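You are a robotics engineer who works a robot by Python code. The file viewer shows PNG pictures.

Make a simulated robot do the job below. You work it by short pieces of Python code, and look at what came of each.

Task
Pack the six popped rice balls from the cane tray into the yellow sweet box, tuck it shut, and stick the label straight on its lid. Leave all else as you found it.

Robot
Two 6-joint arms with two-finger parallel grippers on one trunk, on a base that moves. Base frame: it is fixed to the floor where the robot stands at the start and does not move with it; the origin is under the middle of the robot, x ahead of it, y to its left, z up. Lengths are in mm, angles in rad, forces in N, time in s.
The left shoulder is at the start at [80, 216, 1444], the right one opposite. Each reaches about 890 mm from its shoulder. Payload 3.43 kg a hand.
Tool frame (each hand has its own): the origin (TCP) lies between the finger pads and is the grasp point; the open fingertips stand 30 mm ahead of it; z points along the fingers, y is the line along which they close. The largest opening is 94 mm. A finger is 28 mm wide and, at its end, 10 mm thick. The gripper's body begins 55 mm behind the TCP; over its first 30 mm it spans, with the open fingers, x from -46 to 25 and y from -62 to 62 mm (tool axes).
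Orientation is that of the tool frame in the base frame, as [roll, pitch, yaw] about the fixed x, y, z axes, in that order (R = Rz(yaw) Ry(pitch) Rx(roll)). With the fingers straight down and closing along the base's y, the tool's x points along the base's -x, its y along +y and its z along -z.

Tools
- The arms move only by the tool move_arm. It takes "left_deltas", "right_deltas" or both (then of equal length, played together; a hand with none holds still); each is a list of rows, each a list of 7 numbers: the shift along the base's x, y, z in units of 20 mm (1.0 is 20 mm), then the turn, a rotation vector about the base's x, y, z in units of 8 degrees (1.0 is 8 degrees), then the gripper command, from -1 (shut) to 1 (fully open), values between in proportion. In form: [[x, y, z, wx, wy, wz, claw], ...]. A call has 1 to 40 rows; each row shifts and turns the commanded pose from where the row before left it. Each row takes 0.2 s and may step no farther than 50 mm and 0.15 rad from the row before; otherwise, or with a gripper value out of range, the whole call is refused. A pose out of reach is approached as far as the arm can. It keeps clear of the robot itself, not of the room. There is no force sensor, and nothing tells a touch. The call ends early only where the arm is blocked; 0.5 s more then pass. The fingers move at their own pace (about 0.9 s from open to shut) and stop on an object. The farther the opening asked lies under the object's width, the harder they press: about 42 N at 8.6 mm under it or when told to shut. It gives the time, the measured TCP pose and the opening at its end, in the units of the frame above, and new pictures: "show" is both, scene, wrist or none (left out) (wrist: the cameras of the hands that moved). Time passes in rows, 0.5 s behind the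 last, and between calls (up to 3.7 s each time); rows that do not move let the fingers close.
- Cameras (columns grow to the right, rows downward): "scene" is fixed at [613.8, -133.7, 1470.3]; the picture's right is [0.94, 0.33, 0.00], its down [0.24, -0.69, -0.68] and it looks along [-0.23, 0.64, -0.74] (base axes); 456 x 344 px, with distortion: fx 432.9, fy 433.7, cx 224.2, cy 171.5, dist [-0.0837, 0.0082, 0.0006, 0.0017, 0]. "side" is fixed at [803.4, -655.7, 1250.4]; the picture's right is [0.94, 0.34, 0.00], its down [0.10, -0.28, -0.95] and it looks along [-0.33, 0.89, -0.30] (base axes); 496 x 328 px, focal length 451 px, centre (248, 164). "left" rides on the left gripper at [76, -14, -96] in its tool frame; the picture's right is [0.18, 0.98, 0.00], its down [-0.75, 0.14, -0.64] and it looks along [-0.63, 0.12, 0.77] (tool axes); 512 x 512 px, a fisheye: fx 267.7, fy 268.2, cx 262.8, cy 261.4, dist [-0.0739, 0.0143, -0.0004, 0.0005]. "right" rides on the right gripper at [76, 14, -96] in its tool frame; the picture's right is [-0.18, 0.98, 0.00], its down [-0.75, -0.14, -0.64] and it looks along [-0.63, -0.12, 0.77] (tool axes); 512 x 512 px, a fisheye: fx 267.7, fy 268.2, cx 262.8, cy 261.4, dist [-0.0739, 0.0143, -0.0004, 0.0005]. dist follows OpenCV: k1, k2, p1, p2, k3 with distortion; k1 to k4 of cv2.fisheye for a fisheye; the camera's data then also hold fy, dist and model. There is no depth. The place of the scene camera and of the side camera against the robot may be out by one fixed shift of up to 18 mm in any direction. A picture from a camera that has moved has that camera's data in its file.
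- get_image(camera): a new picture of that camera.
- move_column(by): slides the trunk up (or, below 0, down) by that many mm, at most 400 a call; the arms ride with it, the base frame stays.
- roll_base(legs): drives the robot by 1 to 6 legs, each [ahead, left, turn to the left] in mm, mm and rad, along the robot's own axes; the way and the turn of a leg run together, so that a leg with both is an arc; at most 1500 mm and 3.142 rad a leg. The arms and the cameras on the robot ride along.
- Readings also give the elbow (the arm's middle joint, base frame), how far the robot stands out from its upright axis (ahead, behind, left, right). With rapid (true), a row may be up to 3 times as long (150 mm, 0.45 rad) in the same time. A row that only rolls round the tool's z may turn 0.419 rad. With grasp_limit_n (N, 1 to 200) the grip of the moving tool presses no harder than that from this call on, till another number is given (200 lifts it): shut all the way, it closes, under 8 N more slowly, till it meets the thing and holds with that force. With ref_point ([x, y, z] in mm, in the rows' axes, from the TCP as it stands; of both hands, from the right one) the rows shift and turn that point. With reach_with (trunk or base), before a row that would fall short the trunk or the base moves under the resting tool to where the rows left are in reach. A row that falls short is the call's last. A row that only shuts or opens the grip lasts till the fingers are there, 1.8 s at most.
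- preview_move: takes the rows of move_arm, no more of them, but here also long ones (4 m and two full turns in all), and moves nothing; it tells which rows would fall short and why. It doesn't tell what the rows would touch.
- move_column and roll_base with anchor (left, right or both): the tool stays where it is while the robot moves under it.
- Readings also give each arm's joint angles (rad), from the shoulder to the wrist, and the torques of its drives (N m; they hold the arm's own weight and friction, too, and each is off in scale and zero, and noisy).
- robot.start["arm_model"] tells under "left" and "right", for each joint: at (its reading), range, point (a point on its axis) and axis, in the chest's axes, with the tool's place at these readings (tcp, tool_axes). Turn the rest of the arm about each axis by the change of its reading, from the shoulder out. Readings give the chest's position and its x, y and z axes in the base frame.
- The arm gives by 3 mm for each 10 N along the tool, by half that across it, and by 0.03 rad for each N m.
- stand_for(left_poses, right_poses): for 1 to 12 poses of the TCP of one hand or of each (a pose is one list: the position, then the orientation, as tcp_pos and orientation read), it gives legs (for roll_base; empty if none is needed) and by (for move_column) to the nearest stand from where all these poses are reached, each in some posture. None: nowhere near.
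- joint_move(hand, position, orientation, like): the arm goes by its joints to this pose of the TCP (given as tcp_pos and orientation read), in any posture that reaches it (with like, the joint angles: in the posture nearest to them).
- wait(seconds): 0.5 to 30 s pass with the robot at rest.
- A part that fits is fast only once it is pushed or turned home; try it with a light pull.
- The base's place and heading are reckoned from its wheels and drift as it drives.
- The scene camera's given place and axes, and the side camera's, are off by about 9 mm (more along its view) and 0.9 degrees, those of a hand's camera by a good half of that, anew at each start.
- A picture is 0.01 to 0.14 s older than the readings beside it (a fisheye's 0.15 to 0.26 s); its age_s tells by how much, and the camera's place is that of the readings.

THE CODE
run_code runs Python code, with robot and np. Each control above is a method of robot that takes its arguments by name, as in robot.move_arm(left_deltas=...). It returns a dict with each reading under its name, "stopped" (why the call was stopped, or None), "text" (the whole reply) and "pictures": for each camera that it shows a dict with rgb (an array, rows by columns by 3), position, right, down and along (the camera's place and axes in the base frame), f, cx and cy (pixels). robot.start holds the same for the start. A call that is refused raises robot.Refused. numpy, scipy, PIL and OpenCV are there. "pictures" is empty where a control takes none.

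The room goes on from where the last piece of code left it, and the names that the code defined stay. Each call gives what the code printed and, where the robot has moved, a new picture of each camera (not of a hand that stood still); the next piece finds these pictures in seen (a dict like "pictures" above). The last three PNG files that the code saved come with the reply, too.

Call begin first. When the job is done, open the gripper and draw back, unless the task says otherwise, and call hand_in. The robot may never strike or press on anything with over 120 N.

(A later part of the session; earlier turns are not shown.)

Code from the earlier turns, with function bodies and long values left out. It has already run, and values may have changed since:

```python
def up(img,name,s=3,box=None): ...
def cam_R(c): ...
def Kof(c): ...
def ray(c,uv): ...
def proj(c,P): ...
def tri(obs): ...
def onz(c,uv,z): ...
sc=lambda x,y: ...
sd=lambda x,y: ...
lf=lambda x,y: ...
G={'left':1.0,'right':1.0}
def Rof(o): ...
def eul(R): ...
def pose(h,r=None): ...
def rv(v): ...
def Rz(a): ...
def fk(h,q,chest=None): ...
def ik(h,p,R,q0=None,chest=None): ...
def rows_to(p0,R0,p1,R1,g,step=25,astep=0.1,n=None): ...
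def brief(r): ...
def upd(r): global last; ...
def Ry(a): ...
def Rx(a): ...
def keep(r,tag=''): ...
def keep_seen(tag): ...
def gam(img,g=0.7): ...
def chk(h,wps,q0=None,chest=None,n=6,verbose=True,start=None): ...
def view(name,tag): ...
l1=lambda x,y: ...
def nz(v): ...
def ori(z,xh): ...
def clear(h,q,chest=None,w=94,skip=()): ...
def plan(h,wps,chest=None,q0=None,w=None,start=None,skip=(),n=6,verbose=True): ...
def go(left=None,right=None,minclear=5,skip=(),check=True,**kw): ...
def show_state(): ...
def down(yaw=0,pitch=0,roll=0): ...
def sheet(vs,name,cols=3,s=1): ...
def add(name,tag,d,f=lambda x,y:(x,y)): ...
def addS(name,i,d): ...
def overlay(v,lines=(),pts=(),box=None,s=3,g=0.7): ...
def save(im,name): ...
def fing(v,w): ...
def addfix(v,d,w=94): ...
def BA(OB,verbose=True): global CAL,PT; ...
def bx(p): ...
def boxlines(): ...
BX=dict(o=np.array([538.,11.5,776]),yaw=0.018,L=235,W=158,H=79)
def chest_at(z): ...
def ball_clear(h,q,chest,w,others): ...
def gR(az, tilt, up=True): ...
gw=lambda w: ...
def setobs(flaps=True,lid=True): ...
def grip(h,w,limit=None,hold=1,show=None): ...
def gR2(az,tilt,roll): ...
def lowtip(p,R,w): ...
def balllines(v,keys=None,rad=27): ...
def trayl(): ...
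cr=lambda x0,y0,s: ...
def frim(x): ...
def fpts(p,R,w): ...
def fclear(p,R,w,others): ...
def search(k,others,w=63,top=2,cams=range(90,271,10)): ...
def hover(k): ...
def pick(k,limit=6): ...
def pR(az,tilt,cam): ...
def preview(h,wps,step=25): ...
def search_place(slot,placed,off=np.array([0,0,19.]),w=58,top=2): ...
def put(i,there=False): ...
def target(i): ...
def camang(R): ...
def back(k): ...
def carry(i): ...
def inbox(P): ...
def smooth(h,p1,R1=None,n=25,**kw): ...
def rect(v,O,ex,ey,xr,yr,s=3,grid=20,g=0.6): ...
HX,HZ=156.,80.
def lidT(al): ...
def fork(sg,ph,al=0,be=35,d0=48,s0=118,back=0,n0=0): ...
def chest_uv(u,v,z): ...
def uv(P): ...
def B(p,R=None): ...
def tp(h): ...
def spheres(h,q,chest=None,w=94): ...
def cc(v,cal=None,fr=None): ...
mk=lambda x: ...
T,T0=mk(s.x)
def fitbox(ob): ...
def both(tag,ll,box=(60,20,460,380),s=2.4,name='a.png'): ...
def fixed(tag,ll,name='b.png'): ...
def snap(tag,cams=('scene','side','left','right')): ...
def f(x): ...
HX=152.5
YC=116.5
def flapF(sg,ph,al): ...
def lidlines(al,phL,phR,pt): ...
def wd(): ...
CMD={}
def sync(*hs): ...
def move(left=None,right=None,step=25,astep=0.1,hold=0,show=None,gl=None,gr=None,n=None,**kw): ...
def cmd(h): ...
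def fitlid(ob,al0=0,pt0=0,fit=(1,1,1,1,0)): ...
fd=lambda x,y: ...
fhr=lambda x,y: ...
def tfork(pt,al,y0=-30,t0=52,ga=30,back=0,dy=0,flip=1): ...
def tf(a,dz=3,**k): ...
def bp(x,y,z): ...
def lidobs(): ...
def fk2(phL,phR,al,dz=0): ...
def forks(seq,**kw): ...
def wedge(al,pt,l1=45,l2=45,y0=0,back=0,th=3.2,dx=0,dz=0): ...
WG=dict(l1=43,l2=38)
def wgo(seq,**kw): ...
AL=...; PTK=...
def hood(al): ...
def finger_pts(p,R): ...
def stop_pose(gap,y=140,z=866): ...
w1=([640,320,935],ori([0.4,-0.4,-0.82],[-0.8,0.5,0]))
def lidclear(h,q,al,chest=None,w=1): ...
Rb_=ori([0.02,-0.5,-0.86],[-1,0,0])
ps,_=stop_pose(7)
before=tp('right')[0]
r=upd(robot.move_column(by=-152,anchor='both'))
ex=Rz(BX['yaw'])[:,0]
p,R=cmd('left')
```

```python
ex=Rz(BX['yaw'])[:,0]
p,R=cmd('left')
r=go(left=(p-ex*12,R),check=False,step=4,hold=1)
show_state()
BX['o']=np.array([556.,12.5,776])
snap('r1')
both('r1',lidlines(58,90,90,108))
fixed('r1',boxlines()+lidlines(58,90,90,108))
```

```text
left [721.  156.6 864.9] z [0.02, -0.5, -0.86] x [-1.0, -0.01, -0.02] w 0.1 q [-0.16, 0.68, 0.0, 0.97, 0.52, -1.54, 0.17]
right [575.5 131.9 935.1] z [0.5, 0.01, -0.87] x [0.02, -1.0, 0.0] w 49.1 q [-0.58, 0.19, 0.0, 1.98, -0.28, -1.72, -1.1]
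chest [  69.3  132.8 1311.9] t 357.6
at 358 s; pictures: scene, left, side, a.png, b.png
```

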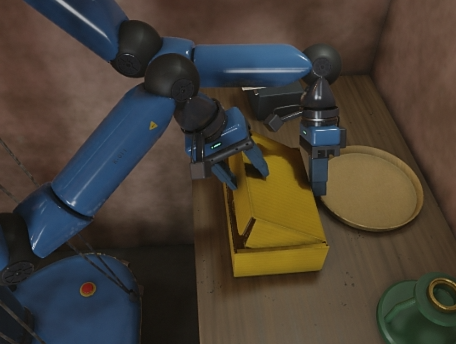

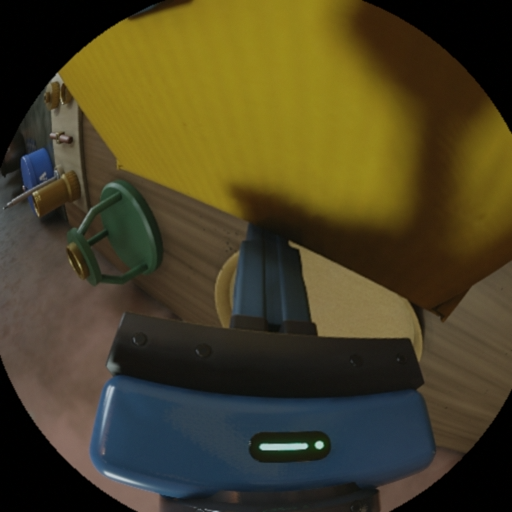

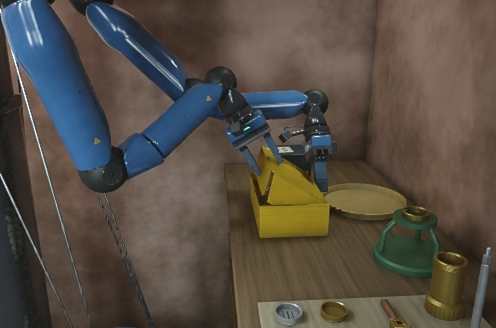

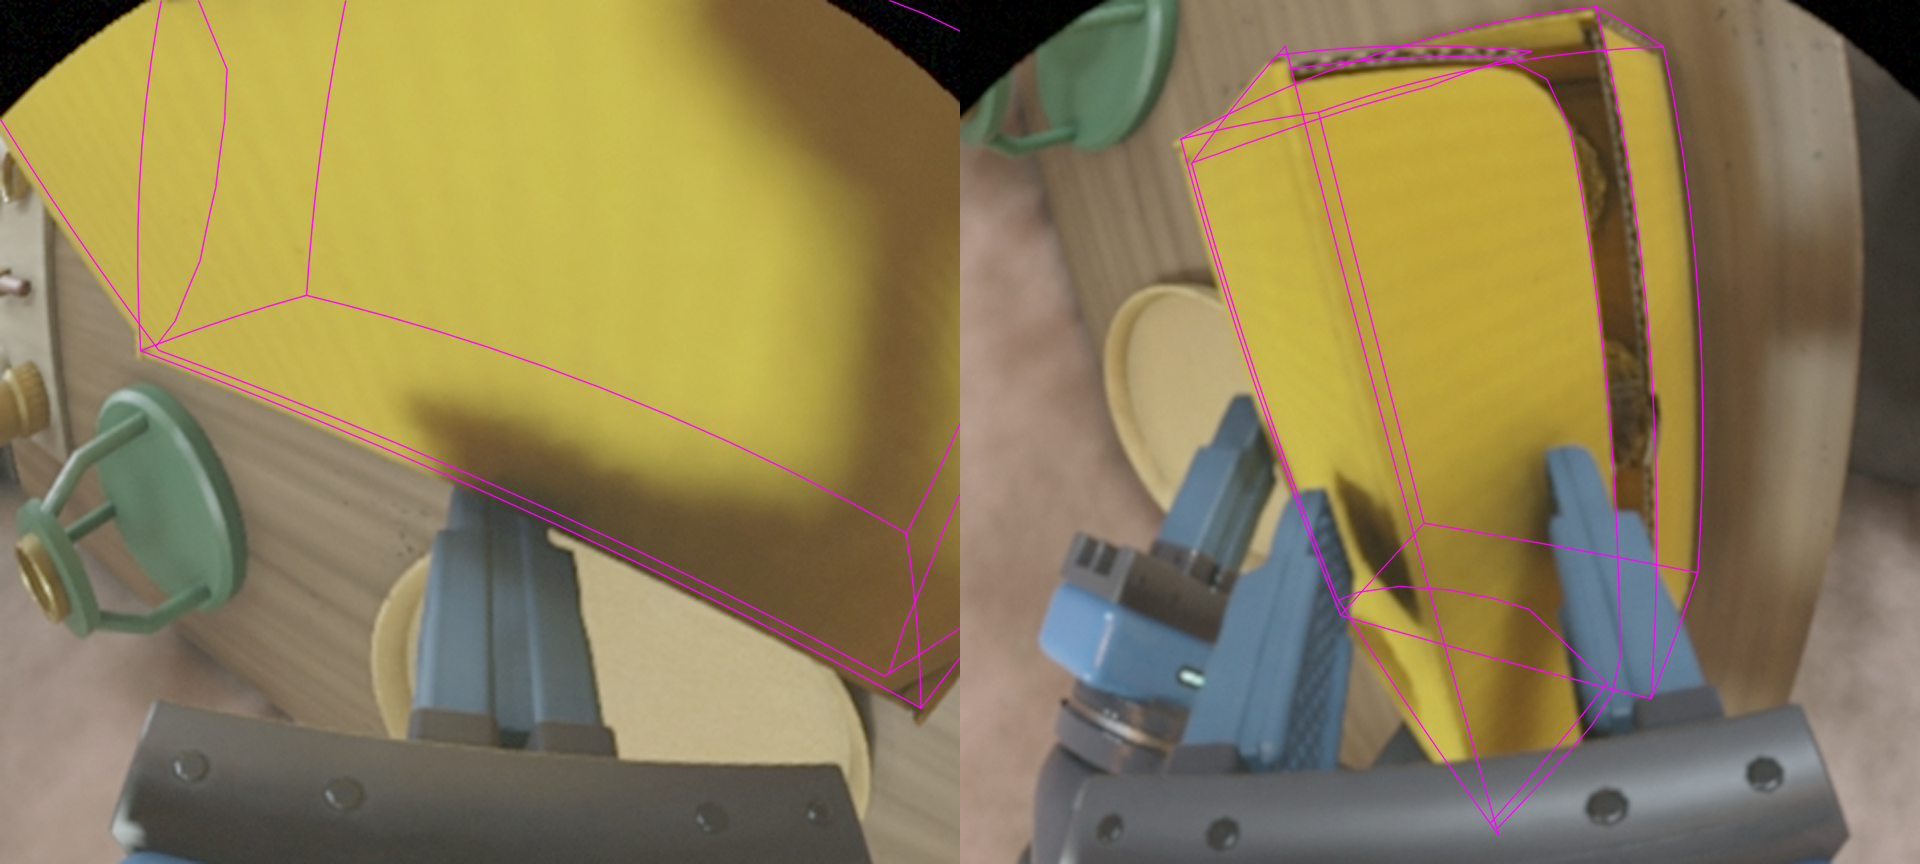

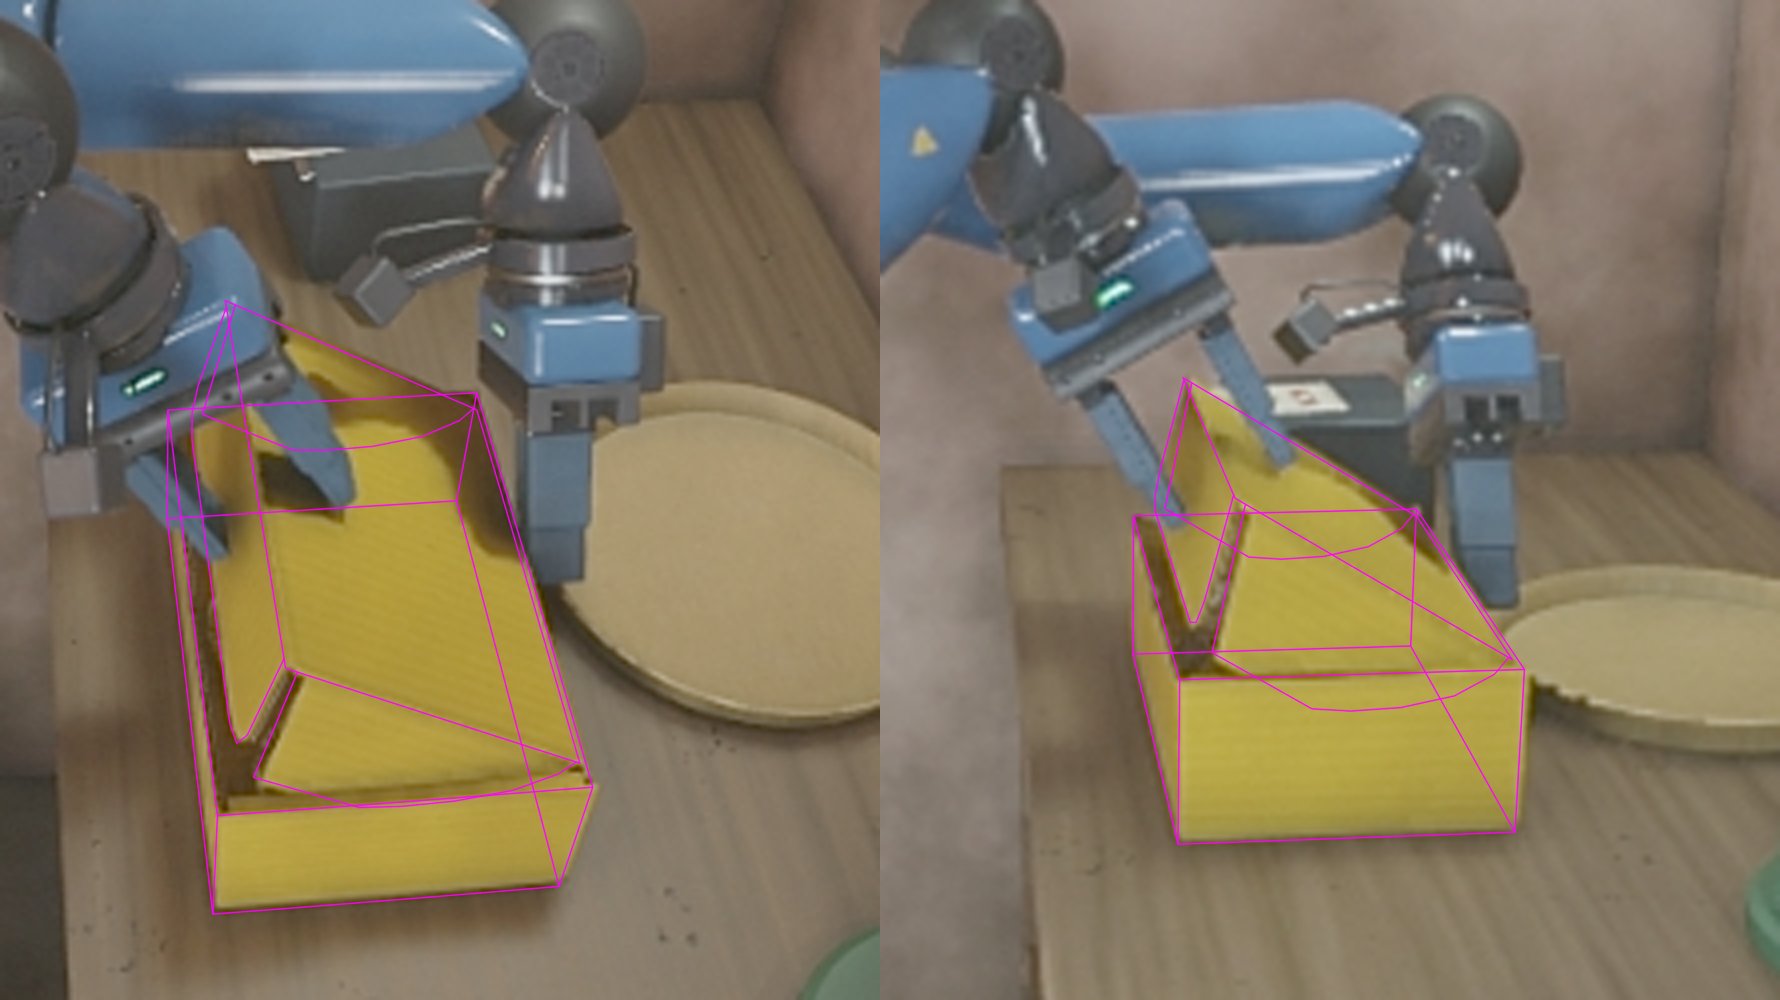

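```python
BX['o']=np.array([554.,13.5,776]); BX['yaw']=0.02
for a_,p_ in((57,116),(60,116),(63,116),(66,115)):
    (p,R),w=wedge(a_,p_,**WG); P=np.array([inbox(q) for q in finger_pts(p,R)]) if False else None
    print(a_,p_,p,R[:,2],w, inbox(p+R[:,2]*30+R[:,1]*w/2), inbox(p+R[:,2]*30-R[:,1]*w/2))
print(plan('right',[wedge(a_,p_,**WG)[0] for a_,p_ in((60,116),(63,116),(66,115))],skip=('box',)))
```

```text
57 116 [575.5 130.5 933.8] [ 0.5  0.  -0.9] 48.536540533715645 [ 17.9 116.5 119.7] [ 59.9 116.5 144. ]
60 116 [571.6 130.4 927. ] [ 0.5  0.  -0.8] 48.53654053371567 [ 16.  116.5 112.6] [ 56.7 116.5 139. ]
63 116 [568.1 130.3 919.9] [ 0.6  0.  -0.8] 48.53654053371565 [ 14.5 116.5 105.4] [ 53.7 116.5 133.9]
66 115 [564.8 130.2 912.9] [ 0.6  0.  -0.8] 49.100394086317095 [ 12.6 116.5  98.2] [ 51.  116.5 128.7]
right 0 [-0.59, 0.14, 0.0, 2.0, -0.3, -1.64, -1.09] [('finger/hood3', -6), ('finger/hood2', 12), ('finger/bfront', 30)]
right 1 [-0.61, 0.1, 0.0, 2.01, -0.34, -1.57, -1.07] [('finger/hood3', -6), ('finger/hood2', 15), ('finger/bfront', 24)]
right 2 [-0.62, 0.06, 0.0, 2.01, -0.37, -1.5, -1.04] [('finger/hood3', -6), ('finger/hood2', 18), ('finger/bfront', 18)]
ik err 0.0
(4.591761575590357e-13, np.float64(-6.0), [array([-0.6,  0.2,  0. ,  2. , -0.3, -1.7, -1.1]), array([-0.6,  0.2,  0. ,  2. , -0.3, -1.7, -1.1]), array([-0.6,  0.2,  0. ,  2. , -0.3, -1.7, -1.1]), array([-0.6,  0.2,  0. ,  2. , -0.3, -1.7, -1.1]), array([-0.6,  0.1,  0. ,  2. , -0.3, -1.7, -1.1]), array([-0.6,  0.1,  0. ,  2. , -0.3, -1.6, -1.1]), array([-0.6,  0.1,  0. ,  2. , -0.3, -1.6, -1.1]), array([-0.6,  0.1,  0. ,  2. , -0.3, -1.6, -1.1]), array([-0.6,  0.1,  0. ,  2. , -0.3, -1.6, -1.1]), array([-0.6,  0.1,  0. ,  2. , -0.3, -1.6, -1.1]), array([-0.6,  0.1,  0. ,  2. , -0.3, -1.6, -1.1]), array([-0.6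,  0.1,  0. ,  2. , -0.3, -1.6, -1.1]), array([-0.6,  0.1,  0. ,  2. , -0.3, -1.6, -1.1]), array([-0.6,  0.1,  0. ,  2. , -0.3, -1.5, -1.1]), array([-0.6,  0.1,  0. ,  2. , -0.4, -1.5, -1.1]), array([-0.6,  0.1,  0. ,  2. , -0.4, -1.5, -1.1]), array([-0.6,  0.1,  0. ,  2. , -0.4, -1.5, -1. ]), array([-0.6,  0.1,  0. ,  2. , -0.4, -1.5, -1. ])])
at 358 s; pictures: none, as the robot has not moved
```

```python
wgo([(59,116),(61,116),(63,116),(65,115),(66.5,115)],hold=1)
show_state()
BX['o']=np.array([556.,12.5,776])
snap('r2')
both('r2',lidlines(68,90,90,106))
fixed('r2',boxlines()+lidlines(68,90,90,106))
```

```text
None w 49.1 49.7 err [ 0.7  0.5 -1.2] []
left [720.8 158.2 867. ] z [0.02, -0.5, -0.86] x [-1.0, -0.01, -0.02] w 0.1 q [-0.16, 0.68, 0.0, 0.96, 0.52, -1.54, 0.17]
right [565.  130.7 910.5] z [0.63, 0.01, -0.78] x [0.02, -1.0, 0.0] w 49.7 q [-0.63, 0.06, 0.0, 2.0, -0.37, -1.49, -1.03]
chest [  68.8  132.7 1311.9] t 359.7
at 360 s; pictures: scene, right, side, a.png, b.png
```

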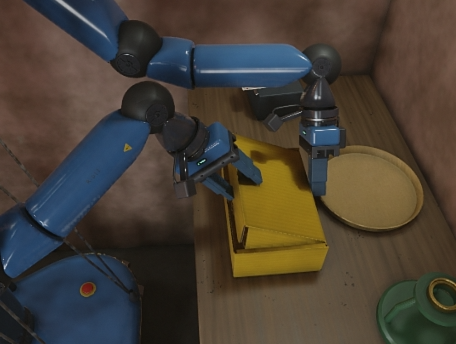

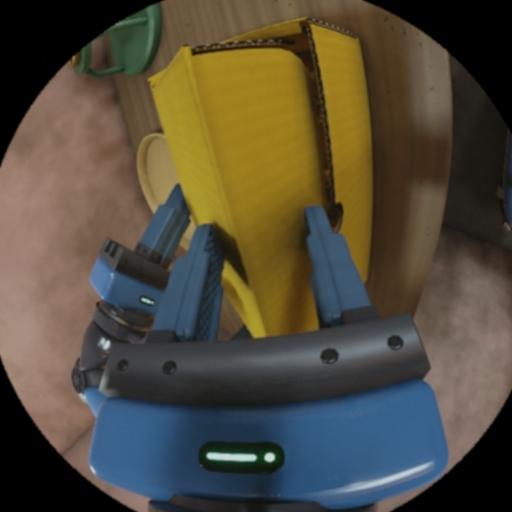

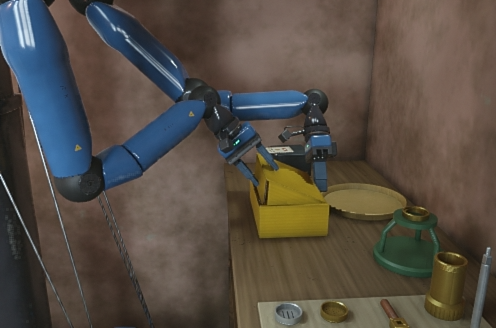

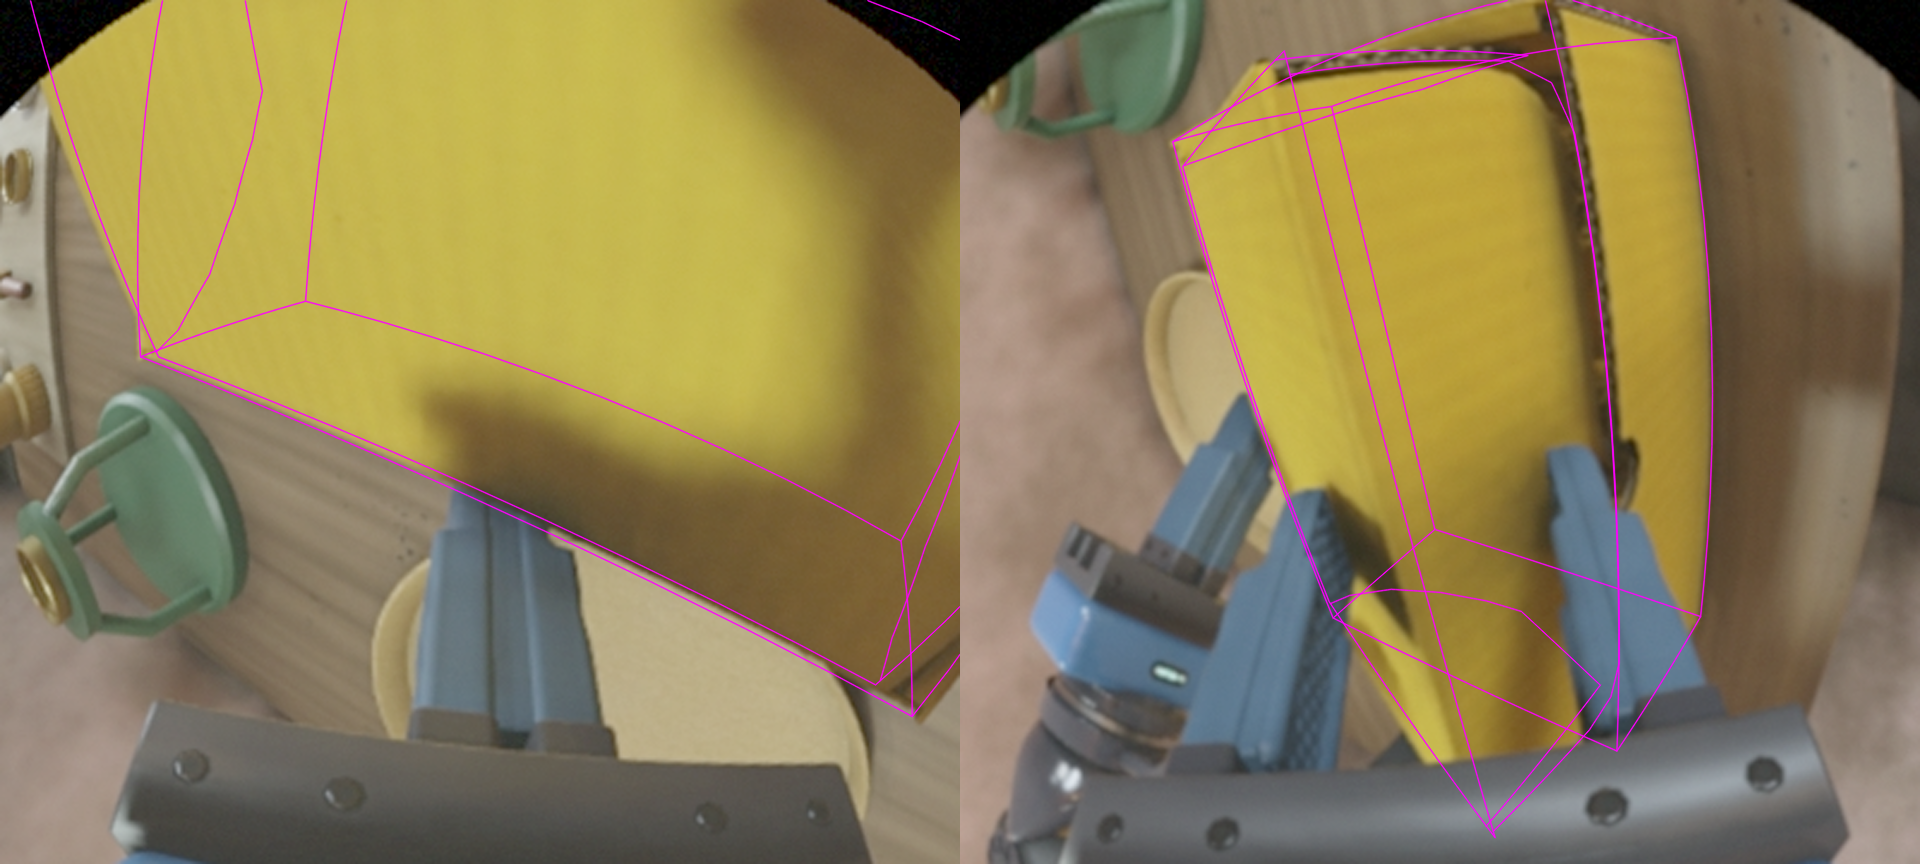

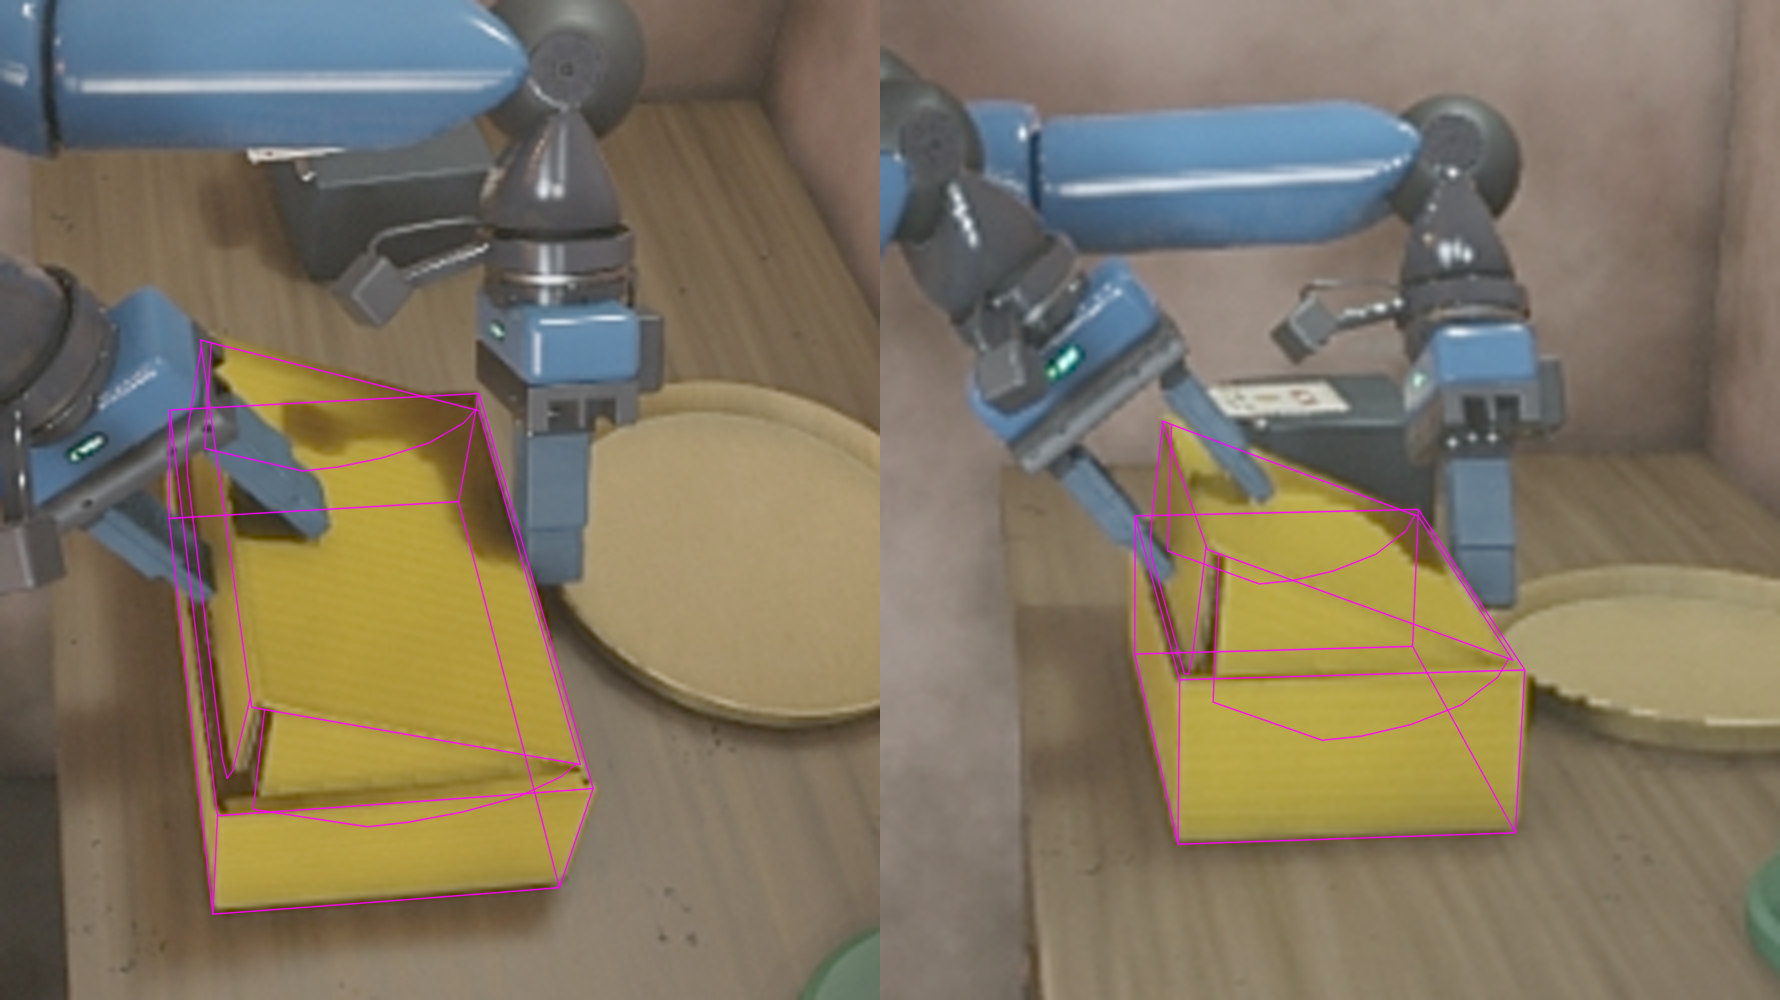

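```python
def lidp(al,tilt,w,s=112,th=3.2,y0=0):
    es,en=lidT(np.radians(al)); P2=np.array([HX,YC+y0,HZ])+es*s-en*th
    t=np.radians(tilt); z=np.array([np.sin(t),0,-np.cos(t)]); d=np.array([np.cos(t),0,np.sin(t)]); Rb=Rz(BX['yaw'])
    return (bx(P2-d*w/2-z*30),ori(Rb@z,Rb@np.array([0,-1.,0])))
def lgo(seq,hold=1,**kw):
    rows=[]; cur=CMD['right']
    for al,tilt,w in seq:
        pb,Rb=B(*lidp(al,tilt,w,**kw)); G['right']=gw(w)
        rows+=rows_to(*cur,pb,Rb,G['right'],step=8,astep=0.08); cur=(pb,Rb)
    rows+=[[0,0,0,0,0,0,G['right']]]*hold
    r=upd(robot.move_arm(right_deltas=[[float(x) for x in y] for y in rows],grasp_limit_n=30)); CMD['right']=cur
    print(r['stopped'],r['right_gripper_width'],'err',T.T@(pose('right')[0]-cur[0]),[l for l in r['text'].split('\n') if 'out of reach' in l])
BX['o']=np.array([556.,13.5,776])
print(cmd('right')[0], lidp(66.5,39,49)[0], lidp(66.5,39,49,s=114)[0])
seq=[(68,35,49),(70,29,49),(72,23,49),(75,17,54),(78,13,54),(81,11,54)]
plan('right',[lidp(*s,s=114) for s in seq+[(90,10,54)]],w=54)
for s in seq+[(90,10,54)]:
    p,R=lidp(*s,s=114); print(s,inbox(p+R[:,2]*30+R[:,1]*s[2]/2), inbox(p+R[:,2]*30-R[:,1]*s[2]/2))
```

```text
[564.3 130.2 911.7] [566.8 130.2 911.5] [565.  130.2 912.3]
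right 0 [-0.61, 0.09, 0.0, 2.0, -0.33, -1.57, -1.06] [('finger/hood3', -6), ('finger/bfront', 16), ('finger/hood2', 19)]
right 1 [-0.58, 0.14, 0.0, 1.97, -0.27, -1.68, -1.09] [('finger/hood3', -8), ('finger/hood2', 19), ('finger/bfront', 20)]
right 2 [-0.55, 0.19, 0.0, 1.94, -0.21, -1.78, -1.11] [('finger/hood3', -9), ('finger/hood2', 20), ('body/hood3', 24)]
right 3 [-0.53, 0.24, 0.0, 1.89, -0.15, -1.87, -1.11] [('finger/hood3', -9), ('finger/hood2', 21), ('body/hood3', 22)]
right 4 [-0.52, 0.27, 0.0, 1.85, -0.12, -1.91, -1.12] [('finger/hood3', -9), ('body/hood3', 18), ('finger/hood2', 24)]
right 5 [-0.51, 0.28, 0.0, 1.82, -0.1, -1.93, -1.12] [('finger/hood3', -9), ('body/hood3', 14), ('finger/hood2', 25)]
right 6 [-0.51, 0.27, 0.0, 1.78, -0.09, -1.9, -1.11] [('finger/hood3', -9), ('body/hood3', -2), ('finger/bfront', 13)]
ik err 0.0
(68, 35, 49) [  7.9 116.5  97.6] [ 48.  116.5 125.7]
(70, 29, 49) [  3.6 116.5  98.2] [ 46.5 116.5 122. ]
(72, 23, 49) [ -0.  116.5  99.1] [ 45.1 116.5 118.3]
(75, 17, 54) [ -8.4 116.5  96.8] [ 43.2 116.5 112.6]
(78, 13, 54) [-11.  116.5  94.7] [ 41.7 116.5 106.8]
(81, 11, 54) [-12.6 116.5  90.7] [ 40.4 116.5 101. ]
(90, 10, 54) [-14.7 116.5  73.8] [ 38.5 116.5  83.2]
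at 360 s; pictures: none, as the robot has not moved
```

```python
lgo(seq,s=114)
show_state()
snap('r3')
both('r3',lidlines(81,90,90,96))
fixed('r3',boxlines()+lidlines(81,90,90,96))
```

```text
None 54.3 err [ 1.2  0.  -1. ] []
left [720.3 158.2 866.9] z [0.01, -0.5, -0.87] x [-1.0, -0.01, -0.01] w 0.1 q [-0.16, 0.68, 0.0, 0.96, 0.52, -1.55, 0.17]
right [563.  130.2 900.3] z [0.19, 0.0, -0.98] x [0.02, -1.0, 0.0] w 54.3 q [-0.51, 0.28, 0.0, 1.81, -0.1, -1.92, -1.12]
chest [  68.9  132.7 1312. ] t 361.9
at 362 s; pictures: scene, right, side, a.png, b.png
```

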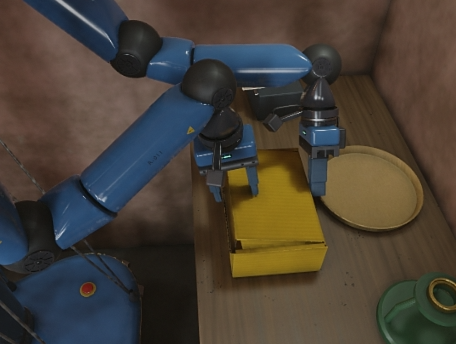

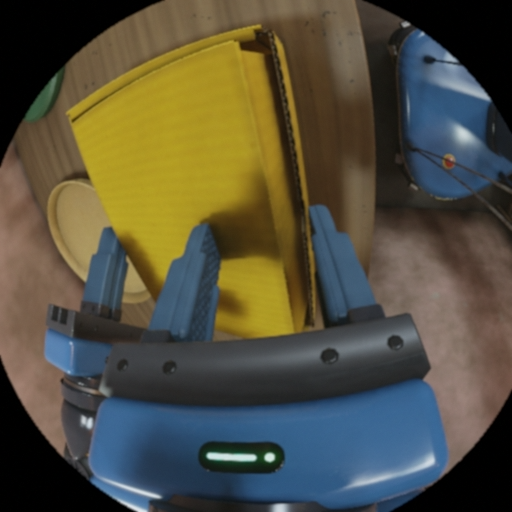

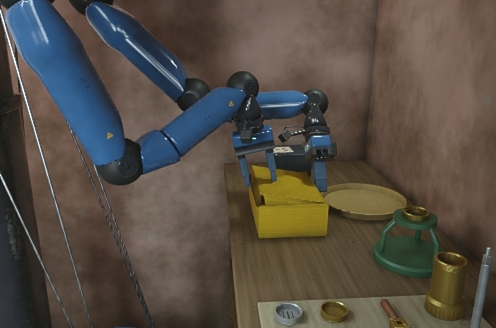

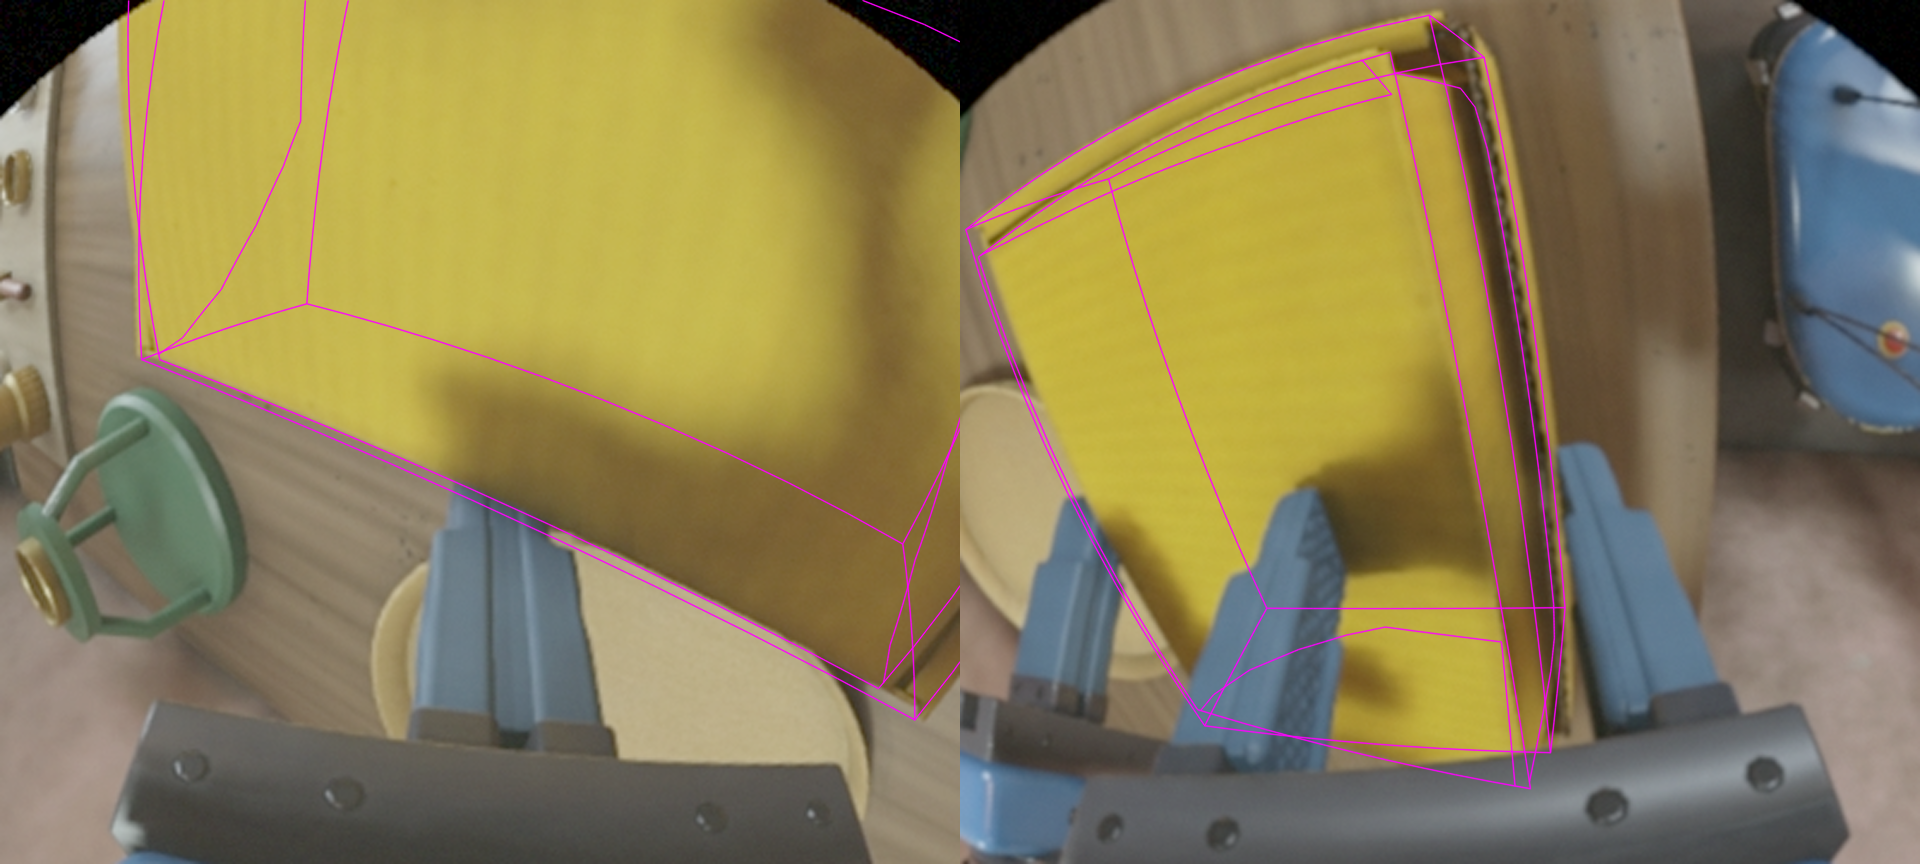

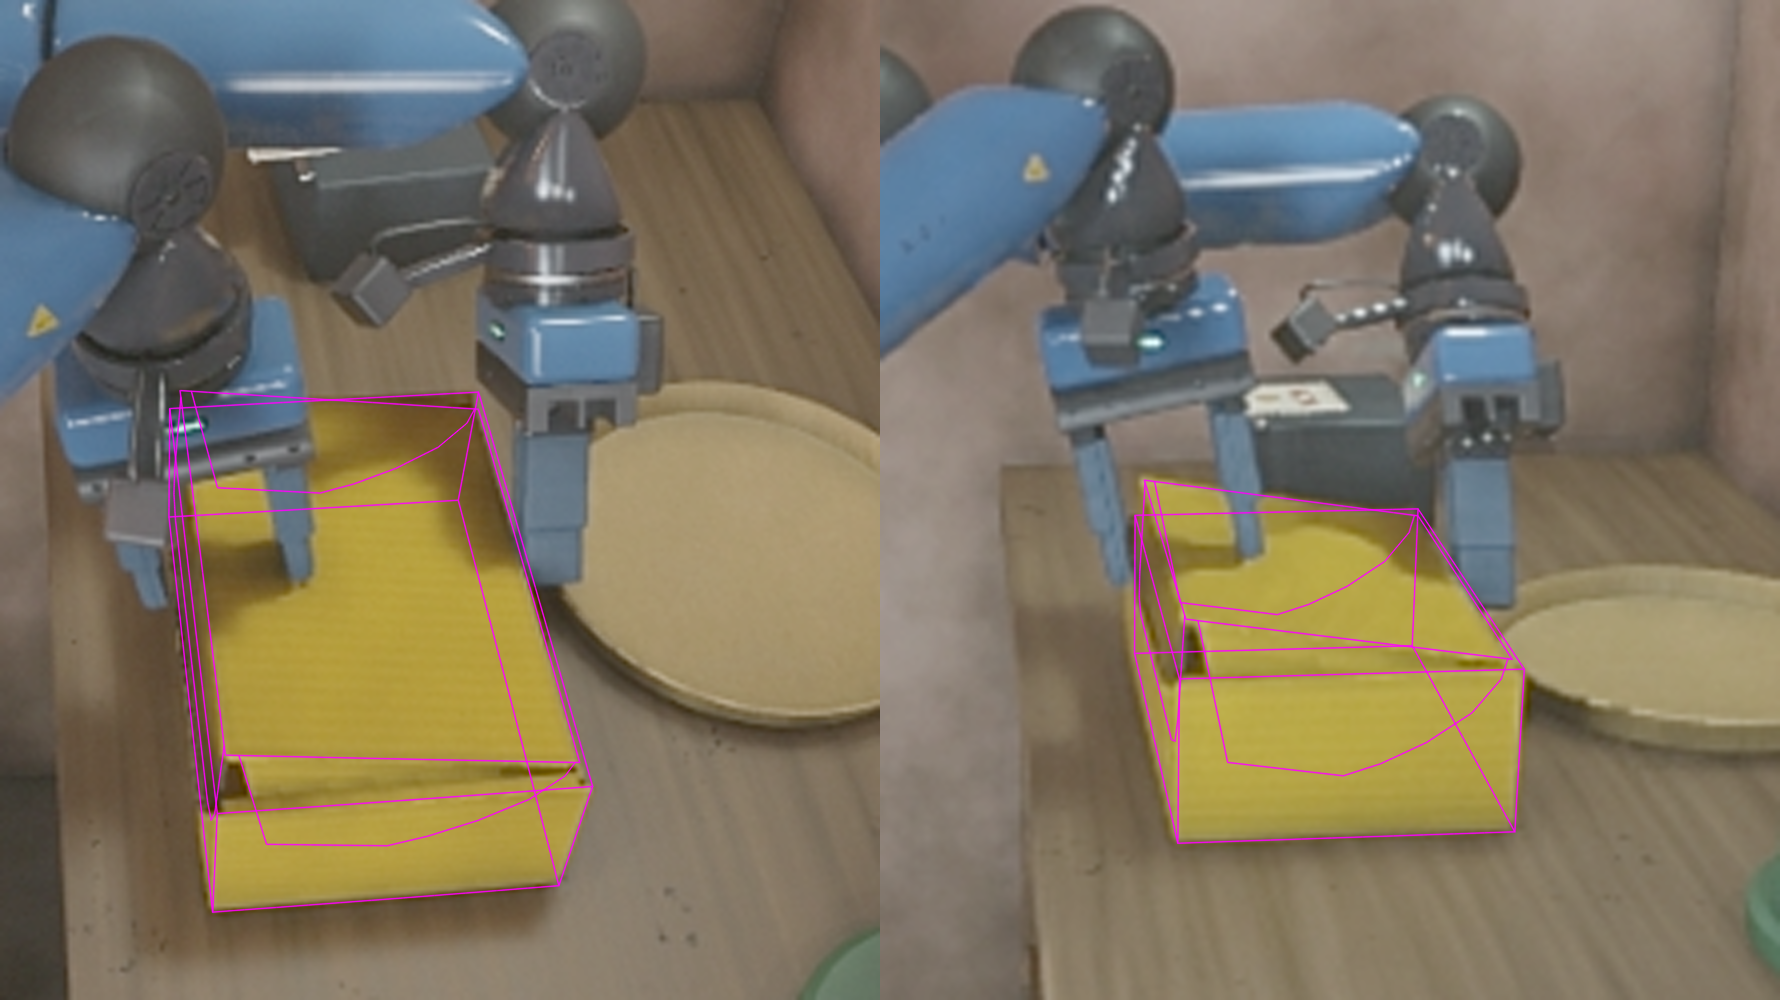

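```python
lgo([(84,10,56),(86.5,10,56),(88.5,10,56)],s=114)
show_state()
snap('r4')
both('r4',lidlines(89,90,90,90))
fixed('r4',[])
```

```text
None 56.2 err [ 0.5  1.1 -1.6] []
left [720.4 158.3 866.8] z [0.01, -0.5, -0.86] x [-1.0, -0.01, -0.01] w 0.1 q [-0.16, 0.68, 0.0, 0.96, 0.52, -1.55, 0.17]
right [560.  131.2 885.3] z [0.18, 0.01, -0.98] x [0.02, -1.0, -0.0] w 56.2 q [-0.51, 0.26, 0.0, 1.79, -0.09, -1.89, -1.11]
chest [  69.   132.8 1311.9] t 363.0
at 363 s; pictures: scene, right, side, a.png, b.png
```

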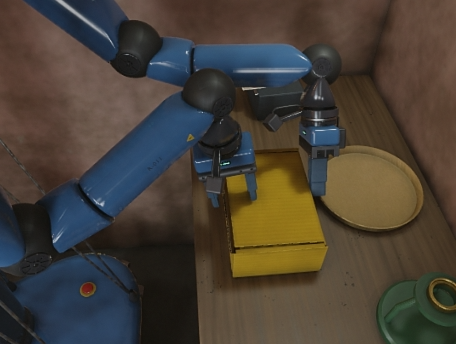

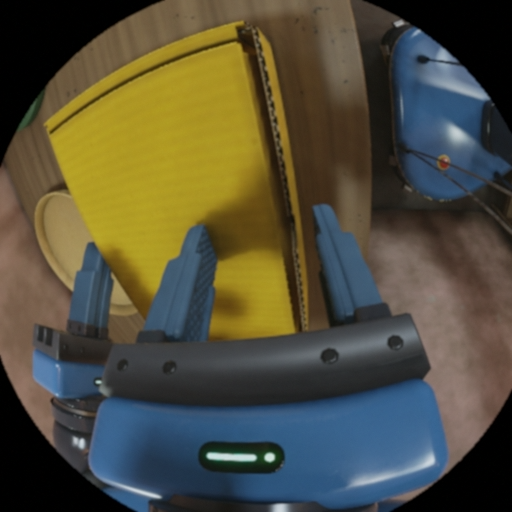

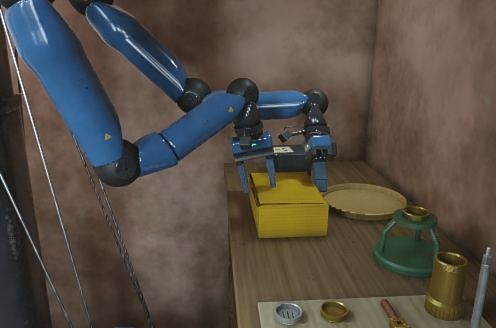

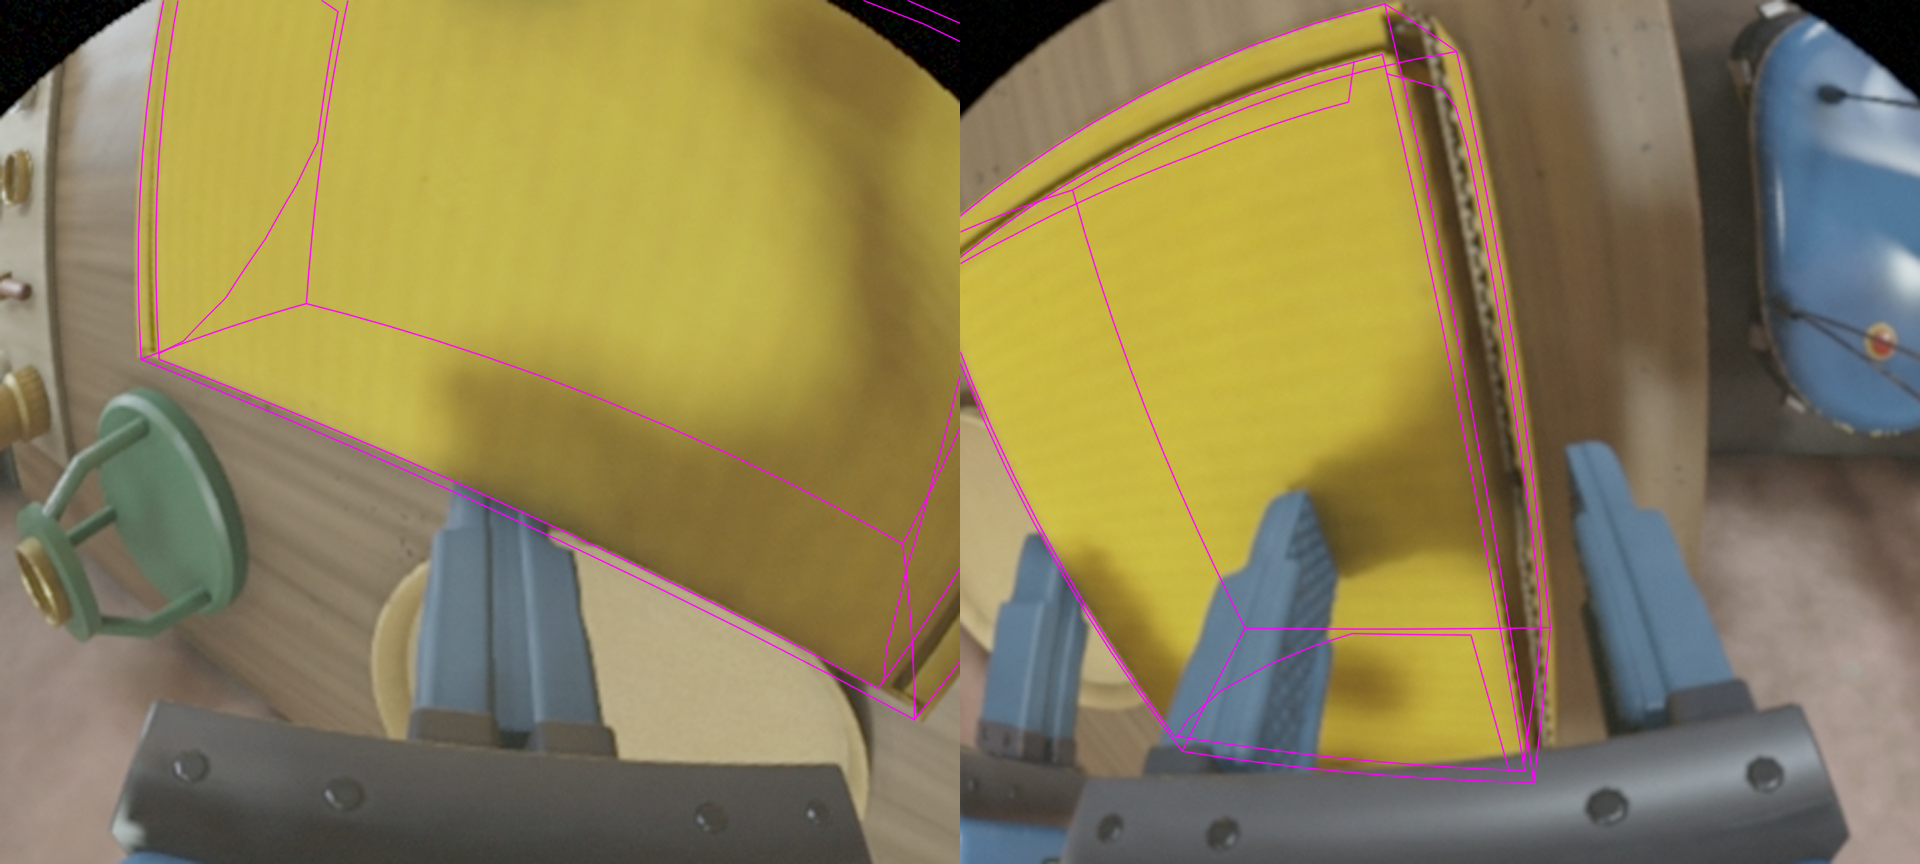

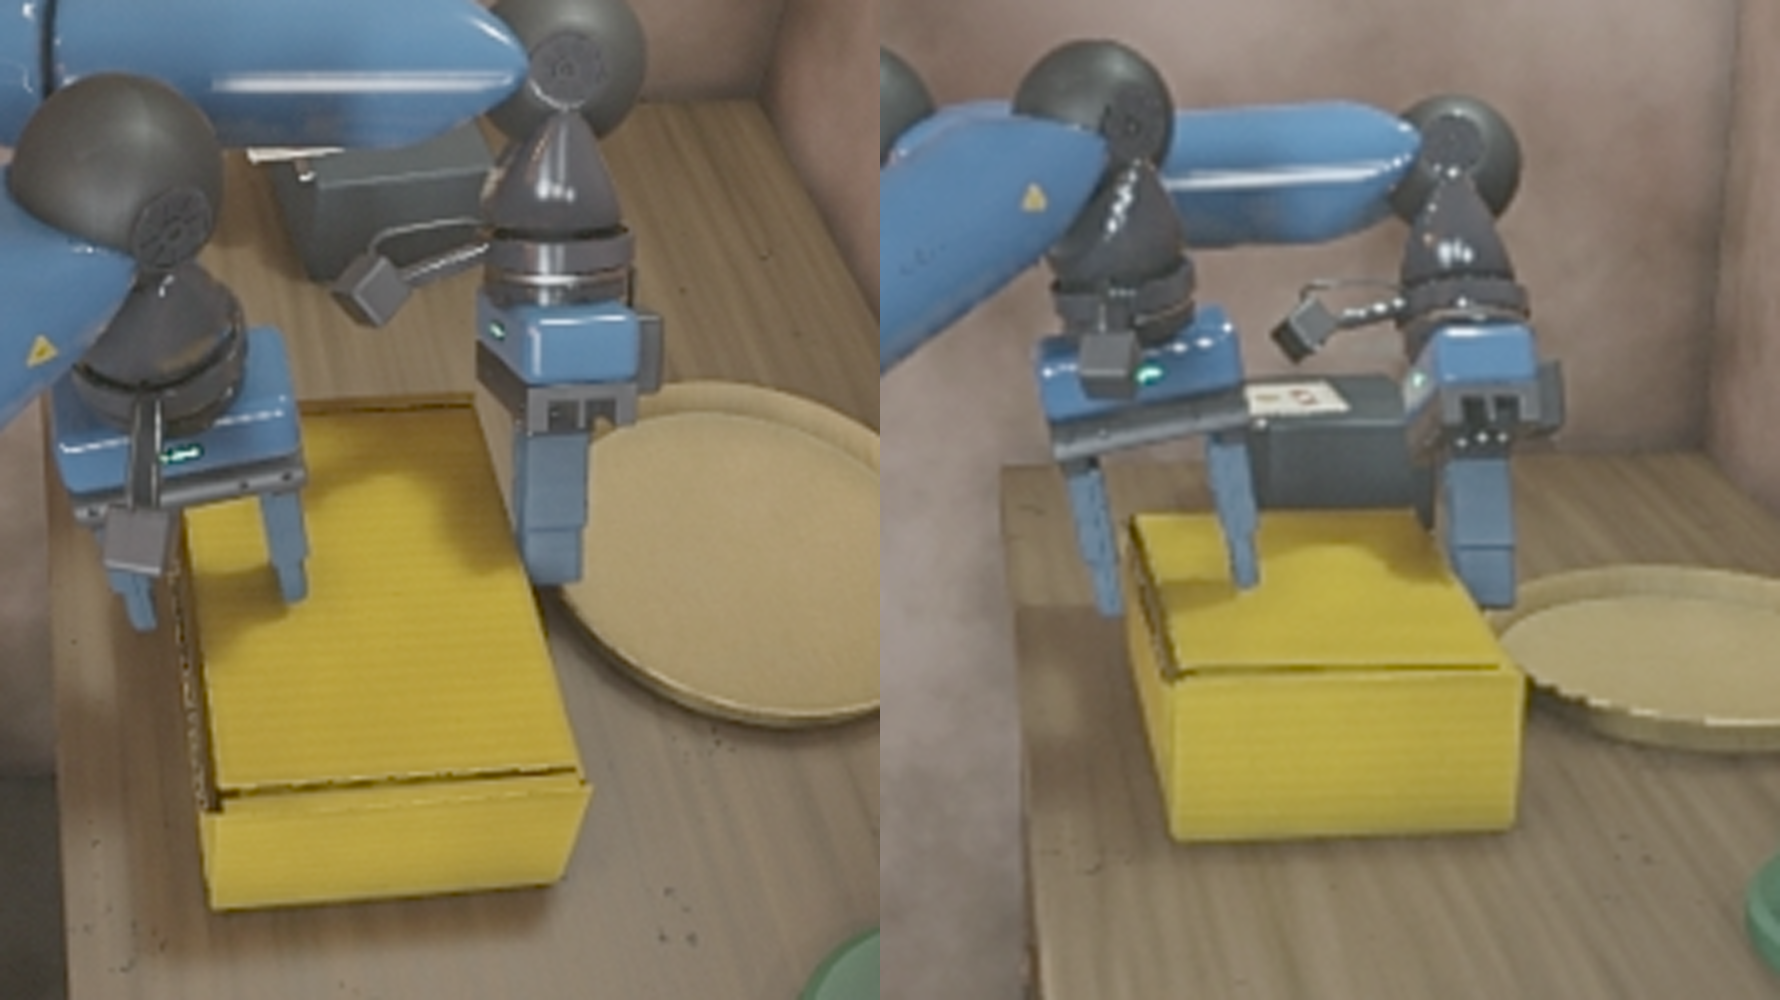

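```python
lgo([(89.5,10,56),(90.5,10,56)],s=114)
print(pose('right')[0], LAST['right_joint_torques'] if 'LAST' in globals() and 'right_joint_torques' in LAST else '')
show_state()
snap('r5')
def crop(name,tag,box,s,g=.6): return overlay(view(name,tag),[],box=box,s=s,g=g)
save(np.hstack([crop('side','r5',(235,160,345,250),9),crop('scene','r5',(215,190,335,280),9)]),'a.png')
```

```text
None 56.3 err [ 1.1  1.5 -0.8] []
[459.4 342.8 882.1] 
left [720.3 158.2 866.9] z [0.01, -0.5, -0.86] x [-1.0, -0.01, -0.01] w 0.1 q [-0.16, 0.68, 0.0, 0.96, 0.52, -1.55, 0.17]
right [560.5 131.6 882.1] z [0.18, 0.01, -0.98] x [0.02, -1.0, -0.0] w 56.3 q [-0.51, 0.26, 0.0, 1.78, -0.09, -1.88, -1.11]
chest [  68.7  132.7 1311.9] t 363.8
at 364 s; pictures: scene, right, side
```

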